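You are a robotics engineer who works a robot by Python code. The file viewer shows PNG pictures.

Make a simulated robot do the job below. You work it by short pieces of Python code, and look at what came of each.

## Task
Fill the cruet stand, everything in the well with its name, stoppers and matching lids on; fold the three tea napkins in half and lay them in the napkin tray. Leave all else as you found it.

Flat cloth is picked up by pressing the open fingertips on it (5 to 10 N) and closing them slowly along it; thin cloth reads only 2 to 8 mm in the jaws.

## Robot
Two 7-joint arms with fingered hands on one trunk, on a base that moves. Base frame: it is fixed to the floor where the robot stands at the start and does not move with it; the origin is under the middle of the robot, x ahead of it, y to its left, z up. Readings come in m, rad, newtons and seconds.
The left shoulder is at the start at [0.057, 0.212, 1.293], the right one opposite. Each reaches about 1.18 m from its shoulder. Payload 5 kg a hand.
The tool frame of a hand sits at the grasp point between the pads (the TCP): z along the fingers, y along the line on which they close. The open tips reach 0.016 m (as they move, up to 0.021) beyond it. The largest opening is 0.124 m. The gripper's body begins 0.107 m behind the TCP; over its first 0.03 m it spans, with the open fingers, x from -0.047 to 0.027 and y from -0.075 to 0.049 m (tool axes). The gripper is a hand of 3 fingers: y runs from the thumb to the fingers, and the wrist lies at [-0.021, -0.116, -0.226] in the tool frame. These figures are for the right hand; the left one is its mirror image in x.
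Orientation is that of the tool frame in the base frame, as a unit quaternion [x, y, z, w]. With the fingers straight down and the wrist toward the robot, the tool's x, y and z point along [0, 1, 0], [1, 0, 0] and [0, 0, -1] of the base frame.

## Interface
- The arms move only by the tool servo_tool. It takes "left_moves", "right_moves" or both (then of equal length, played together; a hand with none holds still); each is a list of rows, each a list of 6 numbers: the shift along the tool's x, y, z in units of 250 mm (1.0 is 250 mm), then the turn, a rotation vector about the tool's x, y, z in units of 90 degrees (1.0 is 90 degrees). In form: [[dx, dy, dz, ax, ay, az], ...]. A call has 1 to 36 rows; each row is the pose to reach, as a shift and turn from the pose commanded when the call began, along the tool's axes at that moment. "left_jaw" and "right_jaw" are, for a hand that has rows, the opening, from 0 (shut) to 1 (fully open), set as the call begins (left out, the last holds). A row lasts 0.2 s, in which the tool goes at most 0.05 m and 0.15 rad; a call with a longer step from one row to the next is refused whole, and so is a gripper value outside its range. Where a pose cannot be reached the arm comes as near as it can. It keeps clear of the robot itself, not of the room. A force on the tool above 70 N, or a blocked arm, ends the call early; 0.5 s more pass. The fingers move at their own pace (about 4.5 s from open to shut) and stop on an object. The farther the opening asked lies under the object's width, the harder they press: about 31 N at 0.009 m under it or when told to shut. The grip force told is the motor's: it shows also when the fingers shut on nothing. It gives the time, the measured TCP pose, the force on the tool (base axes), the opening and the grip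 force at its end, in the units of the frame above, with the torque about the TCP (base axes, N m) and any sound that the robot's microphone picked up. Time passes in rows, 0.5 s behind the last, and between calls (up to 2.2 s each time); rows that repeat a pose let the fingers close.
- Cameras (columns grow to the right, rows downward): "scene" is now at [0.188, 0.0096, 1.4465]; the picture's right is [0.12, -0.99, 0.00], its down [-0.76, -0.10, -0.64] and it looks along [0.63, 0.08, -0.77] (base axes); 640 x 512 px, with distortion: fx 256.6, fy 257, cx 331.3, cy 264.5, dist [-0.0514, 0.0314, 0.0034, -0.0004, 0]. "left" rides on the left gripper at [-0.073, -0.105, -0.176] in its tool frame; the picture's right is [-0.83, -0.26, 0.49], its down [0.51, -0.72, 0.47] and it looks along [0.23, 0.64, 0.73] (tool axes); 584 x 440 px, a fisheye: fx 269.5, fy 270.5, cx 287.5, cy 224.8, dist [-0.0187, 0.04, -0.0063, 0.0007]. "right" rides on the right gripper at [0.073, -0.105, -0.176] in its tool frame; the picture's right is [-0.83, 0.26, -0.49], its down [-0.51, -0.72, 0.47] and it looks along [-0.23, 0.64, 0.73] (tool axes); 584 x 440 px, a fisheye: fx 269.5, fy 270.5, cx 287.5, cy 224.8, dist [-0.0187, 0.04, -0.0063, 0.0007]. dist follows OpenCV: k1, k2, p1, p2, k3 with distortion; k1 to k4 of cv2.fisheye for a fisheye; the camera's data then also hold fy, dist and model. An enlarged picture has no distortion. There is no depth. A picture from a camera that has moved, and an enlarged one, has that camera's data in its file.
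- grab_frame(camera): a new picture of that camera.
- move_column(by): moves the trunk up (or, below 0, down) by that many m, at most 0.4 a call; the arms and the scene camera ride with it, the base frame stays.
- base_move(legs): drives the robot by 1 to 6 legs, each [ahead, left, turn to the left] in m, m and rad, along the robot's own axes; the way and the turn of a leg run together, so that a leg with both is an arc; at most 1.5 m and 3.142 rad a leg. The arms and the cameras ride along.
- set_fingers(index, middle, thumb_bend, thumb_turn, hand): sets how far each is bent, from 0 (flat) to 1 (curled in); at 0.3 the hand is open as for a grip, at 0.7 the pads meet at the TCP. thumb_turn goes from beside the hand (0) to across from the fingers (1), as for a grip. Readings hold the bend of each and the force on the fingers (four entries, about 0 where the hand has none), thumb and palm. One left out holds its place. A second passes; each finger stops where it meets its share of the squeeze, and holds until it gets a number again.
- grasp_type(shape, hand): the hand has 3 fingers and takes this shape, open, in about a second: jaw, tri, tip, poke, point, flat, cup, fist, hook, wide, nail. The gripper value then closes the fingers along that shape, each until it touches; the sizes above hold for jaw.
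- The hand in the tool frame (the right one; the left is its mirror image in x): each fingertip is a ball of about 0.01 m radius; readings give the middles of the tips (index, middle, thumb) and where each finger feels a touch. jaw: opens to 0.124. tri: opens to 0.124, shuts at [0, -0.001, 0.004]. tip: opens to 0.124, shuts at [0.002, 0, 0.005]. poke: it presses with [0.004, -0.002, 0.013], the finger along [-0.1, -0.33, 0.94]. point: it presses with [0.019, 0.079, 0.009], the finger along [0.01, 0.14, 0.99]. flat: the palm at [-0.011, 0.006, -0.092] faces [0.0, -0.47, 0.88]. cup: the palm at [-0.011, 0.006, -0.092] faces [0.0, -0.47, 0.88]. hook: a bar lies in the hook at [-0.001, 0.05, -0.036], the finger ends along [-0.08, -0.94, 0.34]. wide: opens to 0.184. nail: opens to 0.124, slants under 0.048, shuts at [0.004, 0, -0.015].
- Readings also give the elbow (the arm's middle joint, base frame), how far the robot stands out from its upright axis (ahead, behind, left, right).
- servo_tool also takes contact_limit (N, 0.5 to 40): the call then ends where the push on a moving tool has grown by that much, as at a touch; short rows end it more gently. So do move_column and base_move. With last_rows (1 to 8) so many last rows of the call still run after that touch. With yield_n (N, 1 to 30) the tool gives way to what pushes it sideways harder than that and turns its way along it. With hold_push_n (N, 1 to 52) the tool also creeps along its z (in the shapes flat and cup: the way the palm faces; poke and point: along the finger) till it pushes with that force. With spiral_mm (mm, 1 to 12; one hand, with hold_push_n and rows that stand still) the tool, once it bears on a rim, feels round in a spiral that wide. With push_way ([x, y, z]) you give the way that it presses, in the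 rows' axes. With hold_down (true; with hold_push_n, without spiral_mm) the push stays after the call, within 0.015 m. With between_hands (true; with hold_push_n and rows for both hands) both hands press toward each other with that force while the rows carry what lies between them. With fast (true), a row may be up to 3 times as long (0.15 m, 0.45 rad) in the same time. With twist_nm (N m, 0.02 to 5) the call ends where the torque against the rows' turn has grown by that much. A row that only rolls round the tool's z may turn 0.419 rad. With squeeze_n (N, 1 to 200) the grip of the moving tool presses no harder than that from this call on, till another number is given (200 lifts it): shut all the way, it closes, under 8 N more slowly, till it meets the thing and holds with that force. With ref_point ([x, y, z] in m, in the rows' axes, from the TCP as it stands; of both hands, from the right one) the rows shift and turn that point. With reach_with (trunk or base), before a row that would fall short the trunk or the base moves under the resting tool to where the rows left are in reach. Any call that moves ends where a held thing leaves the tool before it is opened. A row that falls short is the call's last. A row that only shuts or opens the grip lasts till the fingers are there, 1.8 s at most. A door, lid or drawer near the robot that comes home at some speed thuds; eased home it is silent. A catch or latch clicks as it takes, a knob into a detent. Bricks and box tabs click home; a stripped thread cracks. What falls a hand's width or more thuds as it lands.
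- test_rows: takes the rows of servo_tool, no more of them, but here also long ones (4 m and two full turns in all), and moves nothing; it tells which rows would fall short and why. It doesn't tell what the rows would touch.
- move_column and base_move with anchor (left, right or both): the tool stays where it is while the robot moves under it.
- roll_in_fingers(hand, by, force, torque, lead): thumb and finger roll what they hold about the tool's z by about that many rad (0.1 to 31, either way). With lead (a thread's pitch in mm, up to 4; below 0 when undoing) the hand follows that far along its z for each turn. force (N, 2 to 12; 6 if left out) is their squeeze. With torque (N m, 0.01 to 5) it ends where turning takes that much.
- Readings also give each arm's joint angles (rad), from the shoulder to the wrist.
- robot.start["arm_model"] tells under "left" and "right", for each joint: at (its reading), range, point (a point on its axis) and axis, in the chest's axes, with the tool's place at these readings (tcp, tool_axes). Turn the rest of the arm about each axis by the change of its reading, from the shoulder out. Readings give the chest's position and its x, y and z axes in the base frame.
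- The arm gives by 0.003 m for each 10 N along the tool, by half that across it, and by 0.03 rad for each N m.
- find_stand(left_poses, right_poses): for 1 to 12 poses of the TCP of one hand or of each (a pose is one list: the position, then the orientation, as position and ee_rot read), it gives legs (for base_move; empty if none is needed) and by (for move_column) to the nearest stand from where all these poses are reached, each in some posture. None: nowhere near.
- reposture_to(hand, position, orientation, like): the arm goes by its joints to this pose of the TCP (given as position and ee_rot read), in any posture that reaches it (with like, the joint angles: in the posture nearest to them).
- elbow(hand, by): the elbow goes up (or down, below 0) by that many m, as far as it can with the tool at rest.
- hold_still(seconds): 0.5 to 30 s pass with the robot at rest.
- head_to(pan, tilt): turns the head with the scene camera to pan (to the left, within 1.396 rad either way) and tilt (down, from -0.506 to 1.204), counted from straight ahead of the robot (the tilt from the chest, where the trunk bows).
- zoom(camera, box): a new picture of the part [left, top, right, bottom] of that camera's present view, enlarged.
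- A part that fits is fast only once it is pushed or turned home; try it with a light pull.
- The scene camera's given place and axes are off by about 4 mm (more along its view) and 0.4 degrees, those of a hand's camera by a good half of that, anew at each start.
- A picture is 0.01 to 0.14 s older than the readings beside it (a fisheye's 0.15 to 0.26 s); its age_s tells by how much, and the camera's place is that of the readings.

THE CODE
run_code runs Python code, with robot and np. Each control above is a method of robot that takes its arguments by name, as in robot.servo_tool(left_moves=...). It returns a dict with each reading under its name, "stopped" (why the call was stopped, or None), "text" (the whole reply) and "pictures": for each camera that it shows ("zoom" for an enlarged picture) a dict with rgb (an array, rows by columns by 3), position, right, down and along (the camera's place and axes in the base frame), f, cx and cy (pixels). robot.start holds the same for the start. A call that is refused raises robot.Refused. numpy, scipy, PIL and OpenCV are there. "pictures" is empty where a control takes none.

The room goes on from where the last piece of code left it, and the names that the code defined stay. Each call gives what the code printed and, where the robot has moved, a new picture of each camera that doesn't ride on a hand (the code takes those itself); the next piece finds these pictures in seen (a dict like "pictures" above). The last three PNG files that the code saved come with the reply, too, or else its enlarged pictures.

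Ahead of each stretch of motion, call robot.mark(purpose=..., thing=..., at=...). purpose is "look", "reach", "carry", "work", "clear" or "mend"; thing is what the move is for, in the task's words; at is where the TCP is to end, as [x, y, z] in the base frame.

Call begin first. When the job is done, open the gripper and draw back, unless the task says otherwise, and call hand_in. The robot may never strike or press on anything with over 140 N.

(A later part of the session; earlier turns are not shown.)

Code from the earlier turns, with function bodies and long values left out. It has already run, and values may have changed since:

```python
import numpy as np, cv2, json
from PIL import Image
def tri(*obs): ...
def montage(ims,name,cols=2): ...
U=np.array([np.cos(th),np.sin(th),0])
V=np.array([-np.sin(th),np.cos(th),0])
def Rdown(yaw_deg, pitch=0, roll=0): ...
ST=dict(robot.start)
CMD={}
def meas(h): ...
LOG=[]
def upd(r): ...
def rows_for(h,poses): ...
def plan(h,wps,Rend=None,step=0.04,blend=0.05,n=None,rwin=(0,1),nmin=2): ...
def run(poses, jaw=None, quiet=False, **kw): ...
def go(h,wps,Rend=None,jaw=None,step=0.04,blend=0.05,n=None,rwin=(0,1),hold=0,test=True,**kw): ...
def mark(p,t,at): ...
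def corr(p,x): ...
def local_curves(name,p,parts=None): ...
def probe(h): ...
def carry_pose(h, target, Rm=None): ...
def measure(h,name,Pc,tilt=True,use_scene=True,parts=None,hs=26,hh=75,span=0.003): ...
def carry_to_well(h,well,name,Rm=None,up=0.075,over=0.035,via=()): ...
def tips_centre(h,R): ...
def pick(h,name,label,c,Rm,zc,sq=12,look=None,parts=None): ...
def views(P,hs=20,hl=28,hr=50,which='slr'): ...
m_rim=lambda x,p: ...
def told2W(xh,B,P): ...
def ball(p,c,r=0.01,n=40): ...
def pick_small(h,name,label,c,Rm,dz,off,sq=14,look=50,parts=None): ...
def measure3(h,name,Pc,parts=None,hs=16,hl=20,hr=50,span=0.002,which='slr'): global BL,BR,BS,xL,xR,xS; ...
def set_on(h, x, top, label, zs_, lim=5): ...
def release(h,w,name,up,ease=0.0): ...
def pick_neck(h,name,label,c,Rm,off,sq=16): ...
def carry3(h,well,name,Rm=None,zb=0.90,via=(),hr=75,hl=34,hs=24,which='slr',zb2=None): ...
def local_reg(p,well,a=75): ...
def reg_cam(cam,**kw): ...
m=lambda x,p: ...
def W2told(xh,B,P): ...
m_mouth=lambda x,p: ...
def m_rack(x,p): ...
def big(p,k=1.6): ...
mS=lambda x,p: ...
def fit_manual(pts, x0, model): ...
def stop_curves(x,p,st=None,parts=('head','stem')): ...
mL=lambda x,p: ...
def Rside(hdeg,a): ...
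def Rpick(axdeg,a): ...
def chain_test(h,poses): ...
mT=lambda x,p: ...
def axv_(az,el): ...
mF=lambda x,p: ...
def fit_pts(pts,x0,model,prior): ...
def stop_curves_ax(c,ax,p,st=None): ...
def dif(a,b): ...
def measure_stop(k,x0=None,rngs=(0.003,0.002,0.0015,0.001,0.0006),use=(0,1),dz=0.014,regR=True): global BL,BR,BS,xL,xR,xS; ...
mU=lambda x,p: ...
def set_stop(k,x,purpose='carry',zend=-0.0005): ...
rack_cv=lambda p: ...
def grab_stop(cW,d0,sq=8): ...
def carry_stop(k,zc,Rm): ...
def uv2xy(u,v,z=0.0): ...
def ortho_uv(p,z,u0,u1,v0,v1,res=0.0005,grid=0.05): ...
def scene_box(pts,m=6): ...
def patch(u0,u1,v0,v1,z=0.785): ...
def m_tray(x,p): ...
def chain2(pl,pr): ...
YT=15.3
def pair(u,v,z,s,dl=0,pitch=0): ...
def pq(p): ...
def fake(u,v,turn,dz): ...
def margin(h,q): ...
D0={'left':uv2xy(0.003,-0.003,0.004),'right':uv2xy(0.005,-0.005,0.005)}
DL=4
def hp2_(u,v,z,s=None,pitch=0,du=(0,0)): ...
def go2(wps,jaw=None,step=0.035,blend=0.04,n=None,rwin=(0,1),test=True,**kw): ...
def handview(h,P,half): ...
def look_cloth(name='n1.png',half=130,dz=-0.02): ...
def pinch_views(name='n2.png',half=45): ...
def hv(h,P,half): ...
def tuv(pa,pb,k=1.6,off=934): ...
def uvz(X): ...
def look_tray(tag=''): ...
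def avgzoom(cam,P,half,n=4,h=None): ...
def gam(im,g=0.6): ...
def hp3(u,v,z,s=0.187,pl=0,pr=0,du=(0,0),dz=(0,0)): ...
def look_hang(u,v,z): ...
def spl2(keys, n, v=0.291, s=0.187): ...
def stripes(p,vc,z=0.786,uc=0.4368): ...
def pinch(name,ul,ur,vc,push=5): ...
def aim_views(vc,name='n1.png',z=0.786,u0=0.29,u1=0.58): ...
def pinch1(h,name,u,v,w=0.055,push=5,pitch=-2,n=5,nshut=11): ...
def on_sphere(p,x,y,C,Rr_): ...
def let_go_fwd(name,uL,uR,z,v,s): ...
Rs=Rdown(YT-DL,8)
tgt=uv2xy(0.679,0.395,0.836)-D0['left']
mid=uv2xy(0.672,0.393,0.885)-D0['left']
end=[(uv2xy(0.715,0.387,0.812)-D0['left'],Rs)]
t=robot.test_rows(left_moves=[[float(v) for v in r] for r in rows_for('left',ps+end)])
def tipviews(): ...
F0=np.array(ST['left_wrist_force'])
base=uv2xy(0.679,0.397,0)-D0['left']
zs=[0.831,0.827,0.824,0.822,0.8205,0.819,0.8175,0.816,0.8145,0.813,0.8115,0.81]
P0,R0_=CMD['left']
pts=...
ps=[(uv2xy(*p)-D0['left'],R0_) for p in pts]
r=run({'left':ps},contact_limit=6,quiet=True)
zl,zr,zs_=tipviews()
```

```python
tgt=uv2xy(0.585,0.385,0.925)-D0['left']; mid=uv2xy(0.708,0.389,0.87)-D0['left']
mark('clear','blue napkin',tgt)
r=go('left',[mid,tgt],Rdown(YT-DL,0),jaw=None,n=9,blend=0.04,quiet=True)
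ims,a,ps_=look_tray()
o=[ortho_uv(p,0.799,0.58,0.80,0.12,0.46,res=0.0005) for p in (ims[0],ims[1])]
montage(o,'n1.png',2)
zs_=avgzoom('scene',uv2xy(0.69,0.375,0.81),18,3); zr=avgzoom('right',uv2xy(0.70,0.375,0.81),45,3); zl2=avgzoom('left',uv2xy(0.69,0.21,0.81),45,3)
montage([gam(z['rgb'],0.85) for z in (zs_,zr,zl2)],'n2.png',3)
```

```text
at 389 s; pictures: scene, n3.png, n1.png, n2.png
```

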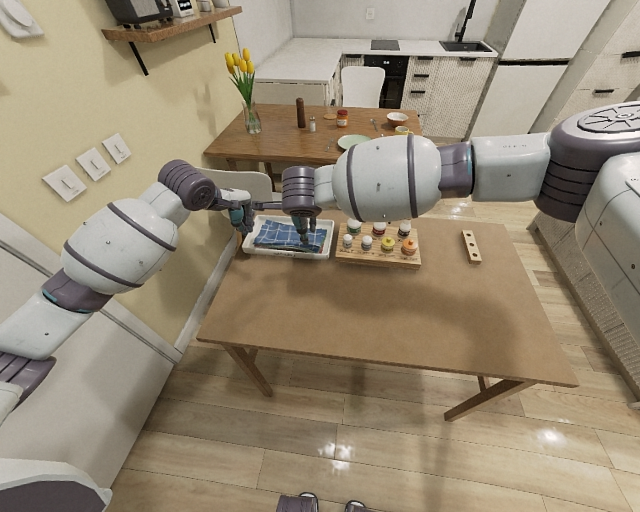

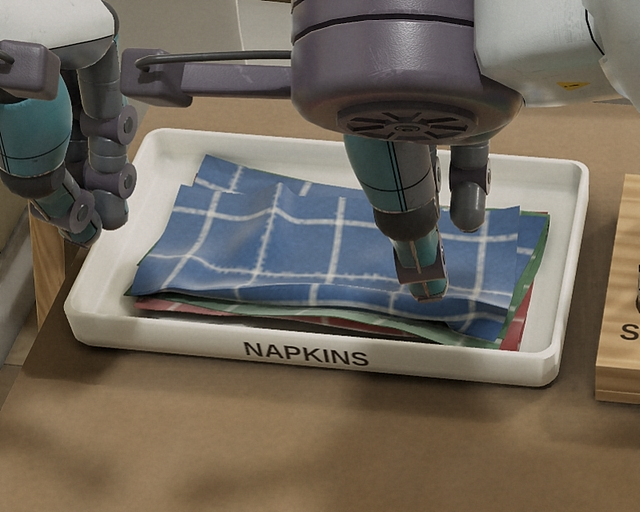

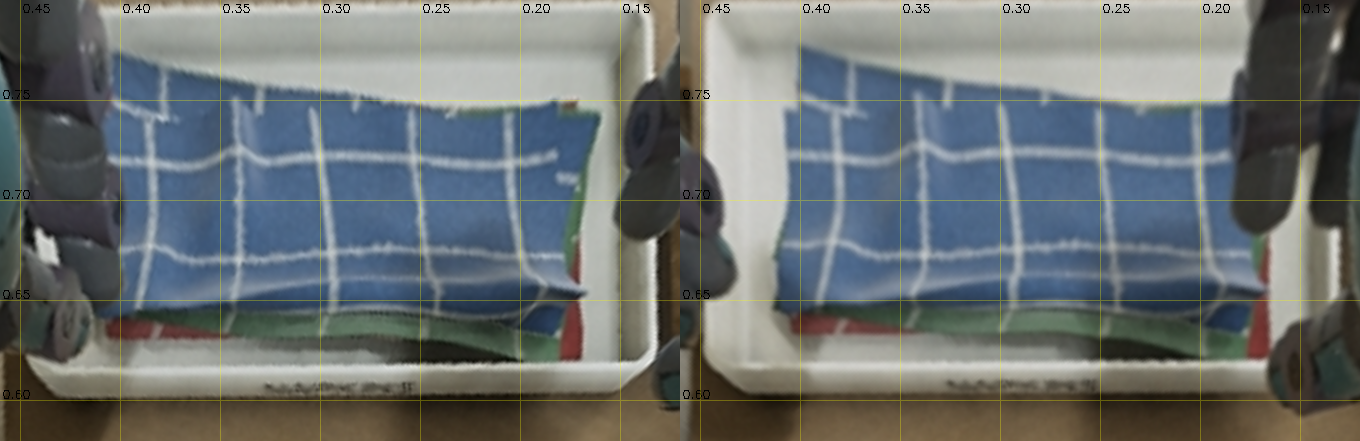

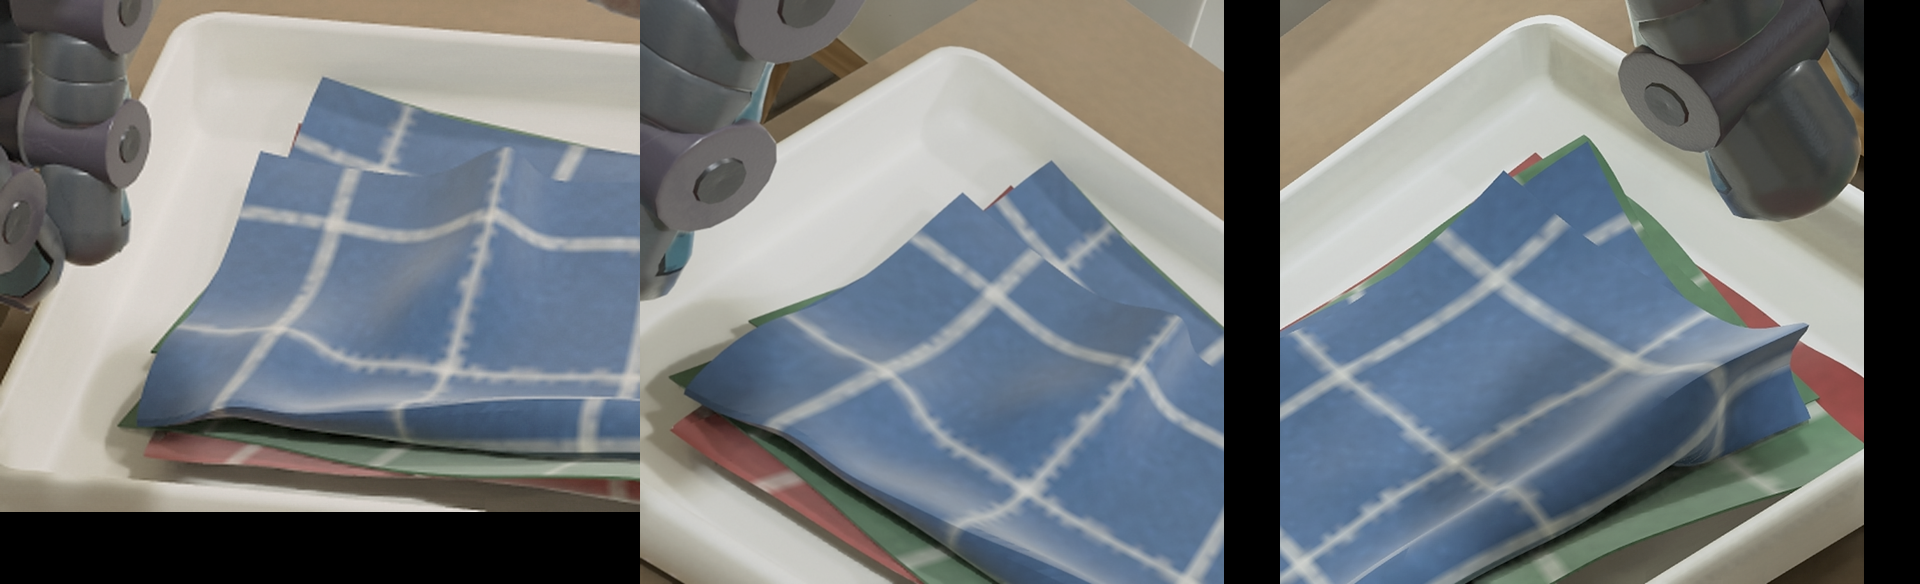

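```python
probe('left'); probe('right')
wl=[uv2xy(0.50,0.39,0.97)-D0['left'],uv2xy(0.36,0.38,1.02)-D0['left']]
wr=[uv2xy(0.47,0.15,0.975)-D0['right'],uv2xy(0.38,-0.05,1.01)-D0['right'],uv2xy(0.34,-0.33,1.02)-D0['right']]
n=18
ps={'left':plan('left',wl,Rdown(YT-8,-10),0.04,0.06,n),'right':plan('right',wr,Rdown(YT+8,-10),0.04,0.08,n)}
t=chain2(ps['left'],ps['right']); print(t); assert 'every row is in reach' in t[0], t
mark('clear','napkin tray',ps['right'][-1][0])
r=run(ps,{'left':0.124,'right':0.124})
p1=patch(0.58,0.80,0.13,0.45,0.80)
p2=scene_box([uv2xy(u,v,z) for u in (0.59,0.78) for v in (-0.17,0.12) for z in (0.785,0.92)])
montage([p1,p2],'n1.png',2)
p3=scene_box([uv2xy(u,v,0.785) for u in (0.27,0.88) for v in (-0.62,0.47)])
Image.fromarray(p3['rgb']).save('n2.png')
```

```text
['left hand would fall short: row 17, 18 (row 17: joint 4 at its end (1 is at the shoulder); short by 0.007 m and 0.0 rad; the last pose is in reach with the trunk moved by 0.05 m; with reach_with the robot looks for a place from which the rows are in reach)', 'right hand would fall short: row 10, 11, 12, 13, 14, 15, 16, 17, 18 (row 10: joint 4 at its end (1 is at the shoulder); short by 0.015 m and 0.0 rad; the last pose is in reach with the trunk moved by 0.05 m; with reach_with the robot looks for a place from which the rows are in reach)']
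Traceback (most recent call last):
  File "code153", line 6, in <module>
    t=chain2(ps['left'],ps['right']); print(t); assert 'every row is in reach' in t[0], t
                                                       ^^^^^^^^^^^^^^^^^^^^^^^^^^^^^^^
AssertionError: ['left hand would fall short: row 17, 18 (row 17: joint 4 at its end (1 is at the shoulder); short by 0.007 m and 0.0 rad; the last pose is in reach with the trunk moved by 0.05 m; with reach_with the robot looks for a place from which the rows are in reach)', 'right hand would fall short: row 10, 11, 12, 13, 14, 15, 16, 17, 18 (row 10: joint 4 at its end (1 is at the shoulder); short by 0.015 m and 0.0 rad; the last pose is in reach with the trunk moved by 0.05 m; with reach_with the robot looks for a place from which the rows are in reach)']
at 389 s; pictures: scene
```

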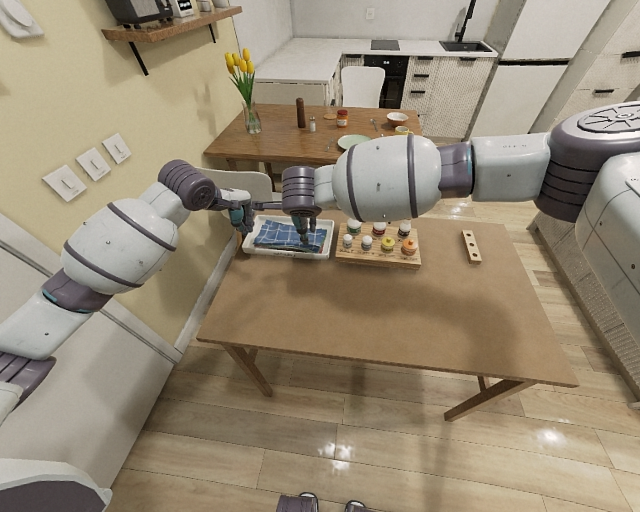

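```python
wl=[uv2xy(0.50,0.39,0.955)-D0['left'],uv2xy(0.40,0.39,0.98)-D0['left']]
wr=[uv2xy(0.48,0.15,0.955)-D0['right'],uv2xy(0.43,-0.05,0.97)-D0['right'],uv2xy(0.41,-0.36,0.98)-D0['right']]
n=18
ps={'left':plan('left',wl,Rdown(YT-4,0),0.04,0.06,n),'right':plan('right',wr,Rdown(YT+4,0),0.04,0.08,n)}
t=chain2(ps['left'],ps['right']); print(t); assert 'every row is in reach' in t[0], t
mark('clear','napkin tray',ps['right'][-1][0])
r=run(ps,{'left':0.124,'right':0.124})
p1=patch(0.58,0.80,0.13,0.45,0.80)
p2=scene_box([uv2xy(u,v,z) for u in (0.59,0.78) for v in (-0.17,0.12) for z in (0.785,0.92)])
montage([p1,p2],'n1.png',2)
p3=scene_box([uv2xy(u,v,0.785) for u in (0.27,0.88) for v in (-0.62,0.47)])
Image.fromarray(p3['rgb']).save('n2.png')
```

```text
['every row is in reach']
left t 392.9 P [0.2782 0.4838 0.9757] cmd-P [-0.4196 -0.3671  0.3   ] ang err 0.28 F [0.7, 0.3, 0.2] w 0.1184 gf 0.1 elbow [-0.232, 0.6721, 1.123] q [ 0.4   1.21 -0.1   2.38  0.83 -1.29  0.74] stopped: None
   extra {"left joints allow a turn about the tool's z of": [3.84, -0.873], "right joints allow a turn about the tool's z of": [5.585, -0.349]}
right t 392.9 P [ 0.483  -0.2361  0.9753] cmd-P [-0.6084  0.023  -0.3   ] ang err 0.24 F [0.5, -0.2, 0.1] w 0.1163 gf 0.0 elbow [0.1081, -0.634, 1.2831] q [ 2.18  1.59 -2.04  2.29 -2.2   0.91 -2.31] stopped: None
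   extra {"left joints allow a turn about the tool's z of": [3.84, -0.873], "right joints allow a turn about the tool's z of": [5.585, -0.349]}
at 394 s; pictures: scene, n1.png, n2.png
```

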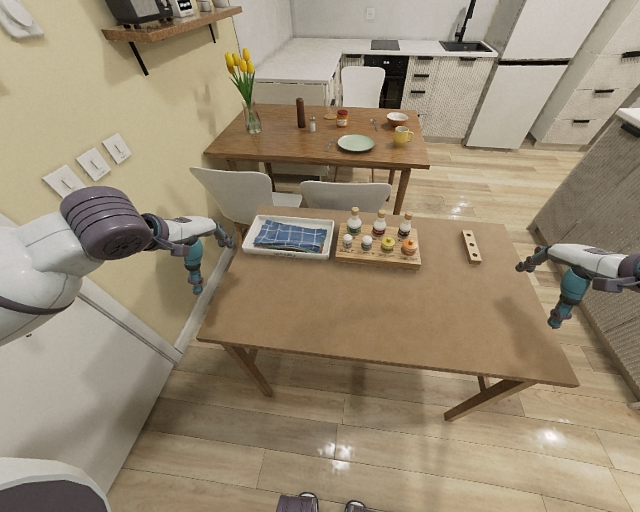

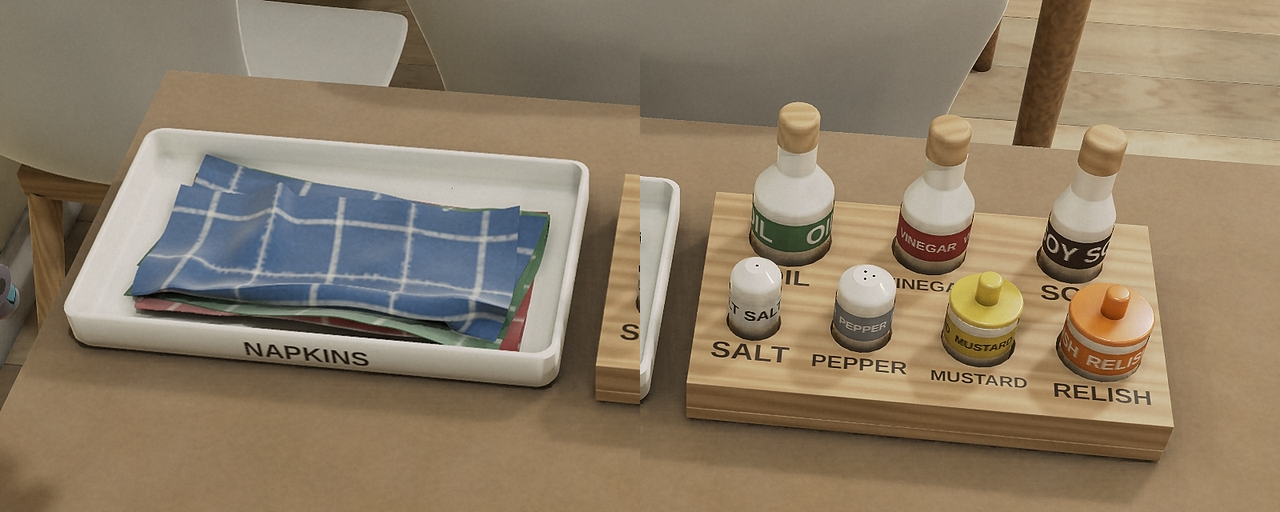

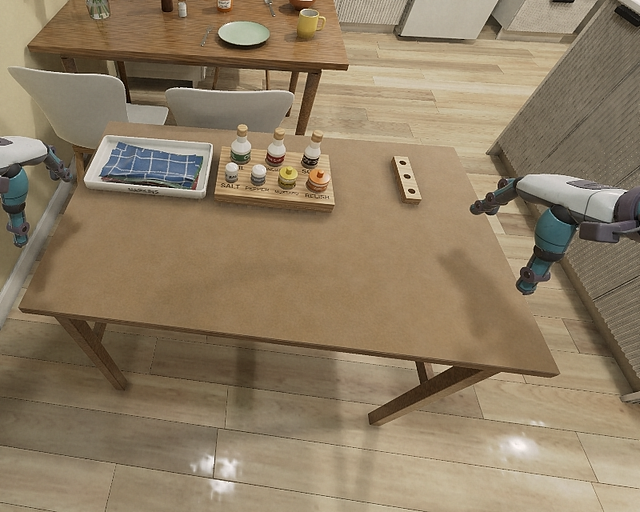

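```python
z1=avgzoom('scene',uv2xy(0.72,-0.02,0.875),32,3); z2=avgzoom('scene',uv2xy(0.65,-0.07,0.85),22,3)
montage([z1,z2],'n1.png',2)
S0=robot.start['pictures']['scene']; S1=robot.grab_frame(camera='scene')['pictures']['scene']
montage([S0,S1],'n2.png',2)
print({k:ST[k] for k in ST if 'width' in k or 'wrist_force' in k})
snd=[l for t in LOG for l in t.split('\n') if 'sound' in l.lower() or 'heard' in l.lower() or 'thud' in l.lower()]
print(snd)
```

```text
{'left_wrist_force': [0.7, 0.3, 0.2], 'left_gripper_width': 0.1184, 'right_wrist_force': [0.5, -0.2, 0.1], 'right_gripper_width': 0.1163}
['heard: thud']
at 397 s; pictures: n1.png, n2.png
```

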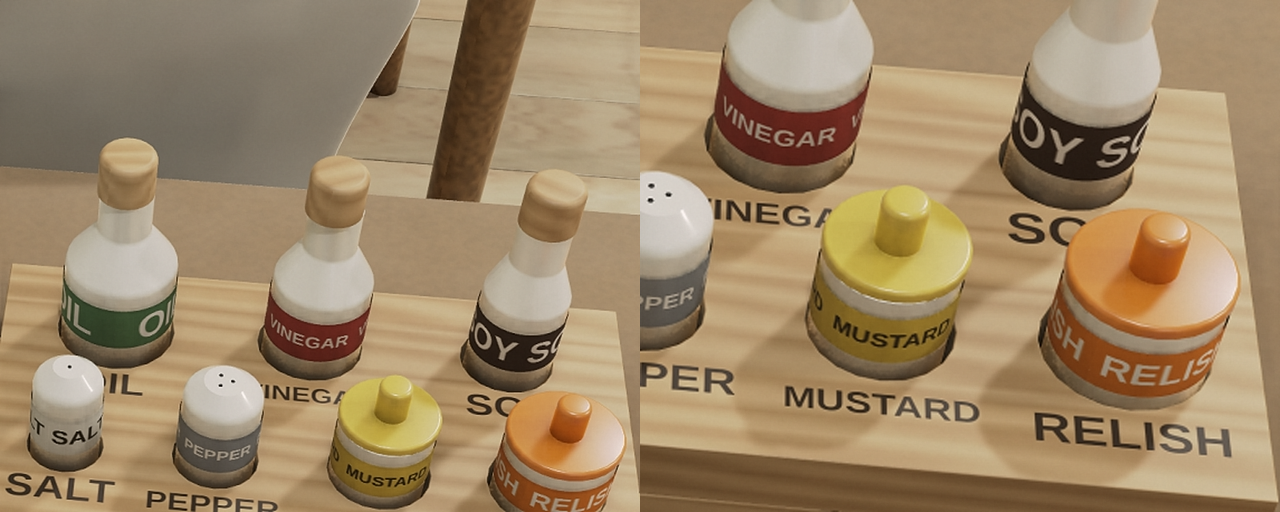

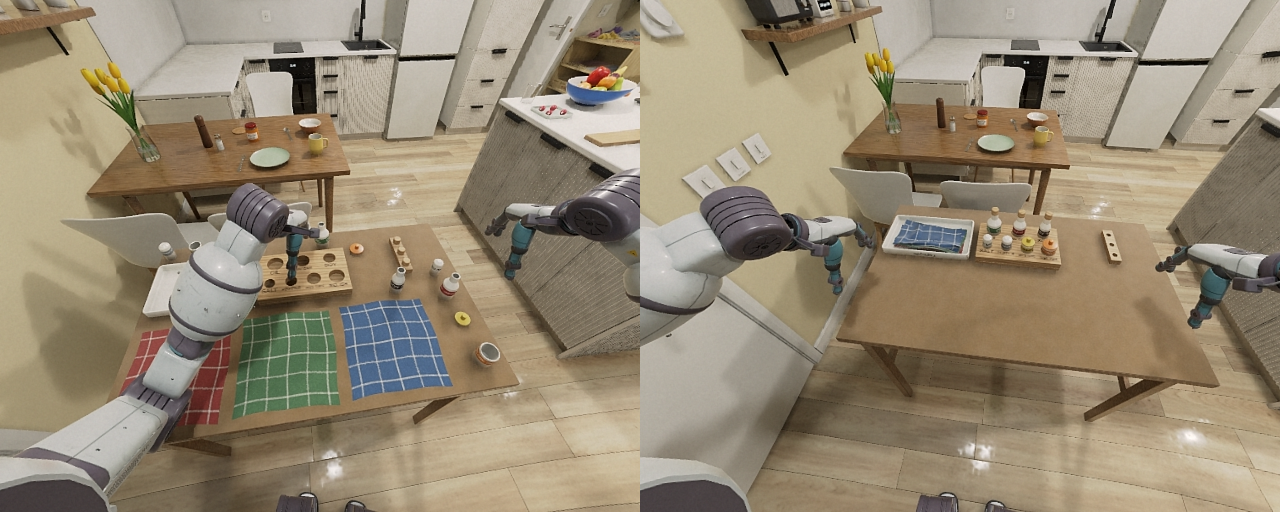

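Request:
hand_in()

```text
Handed in.
```

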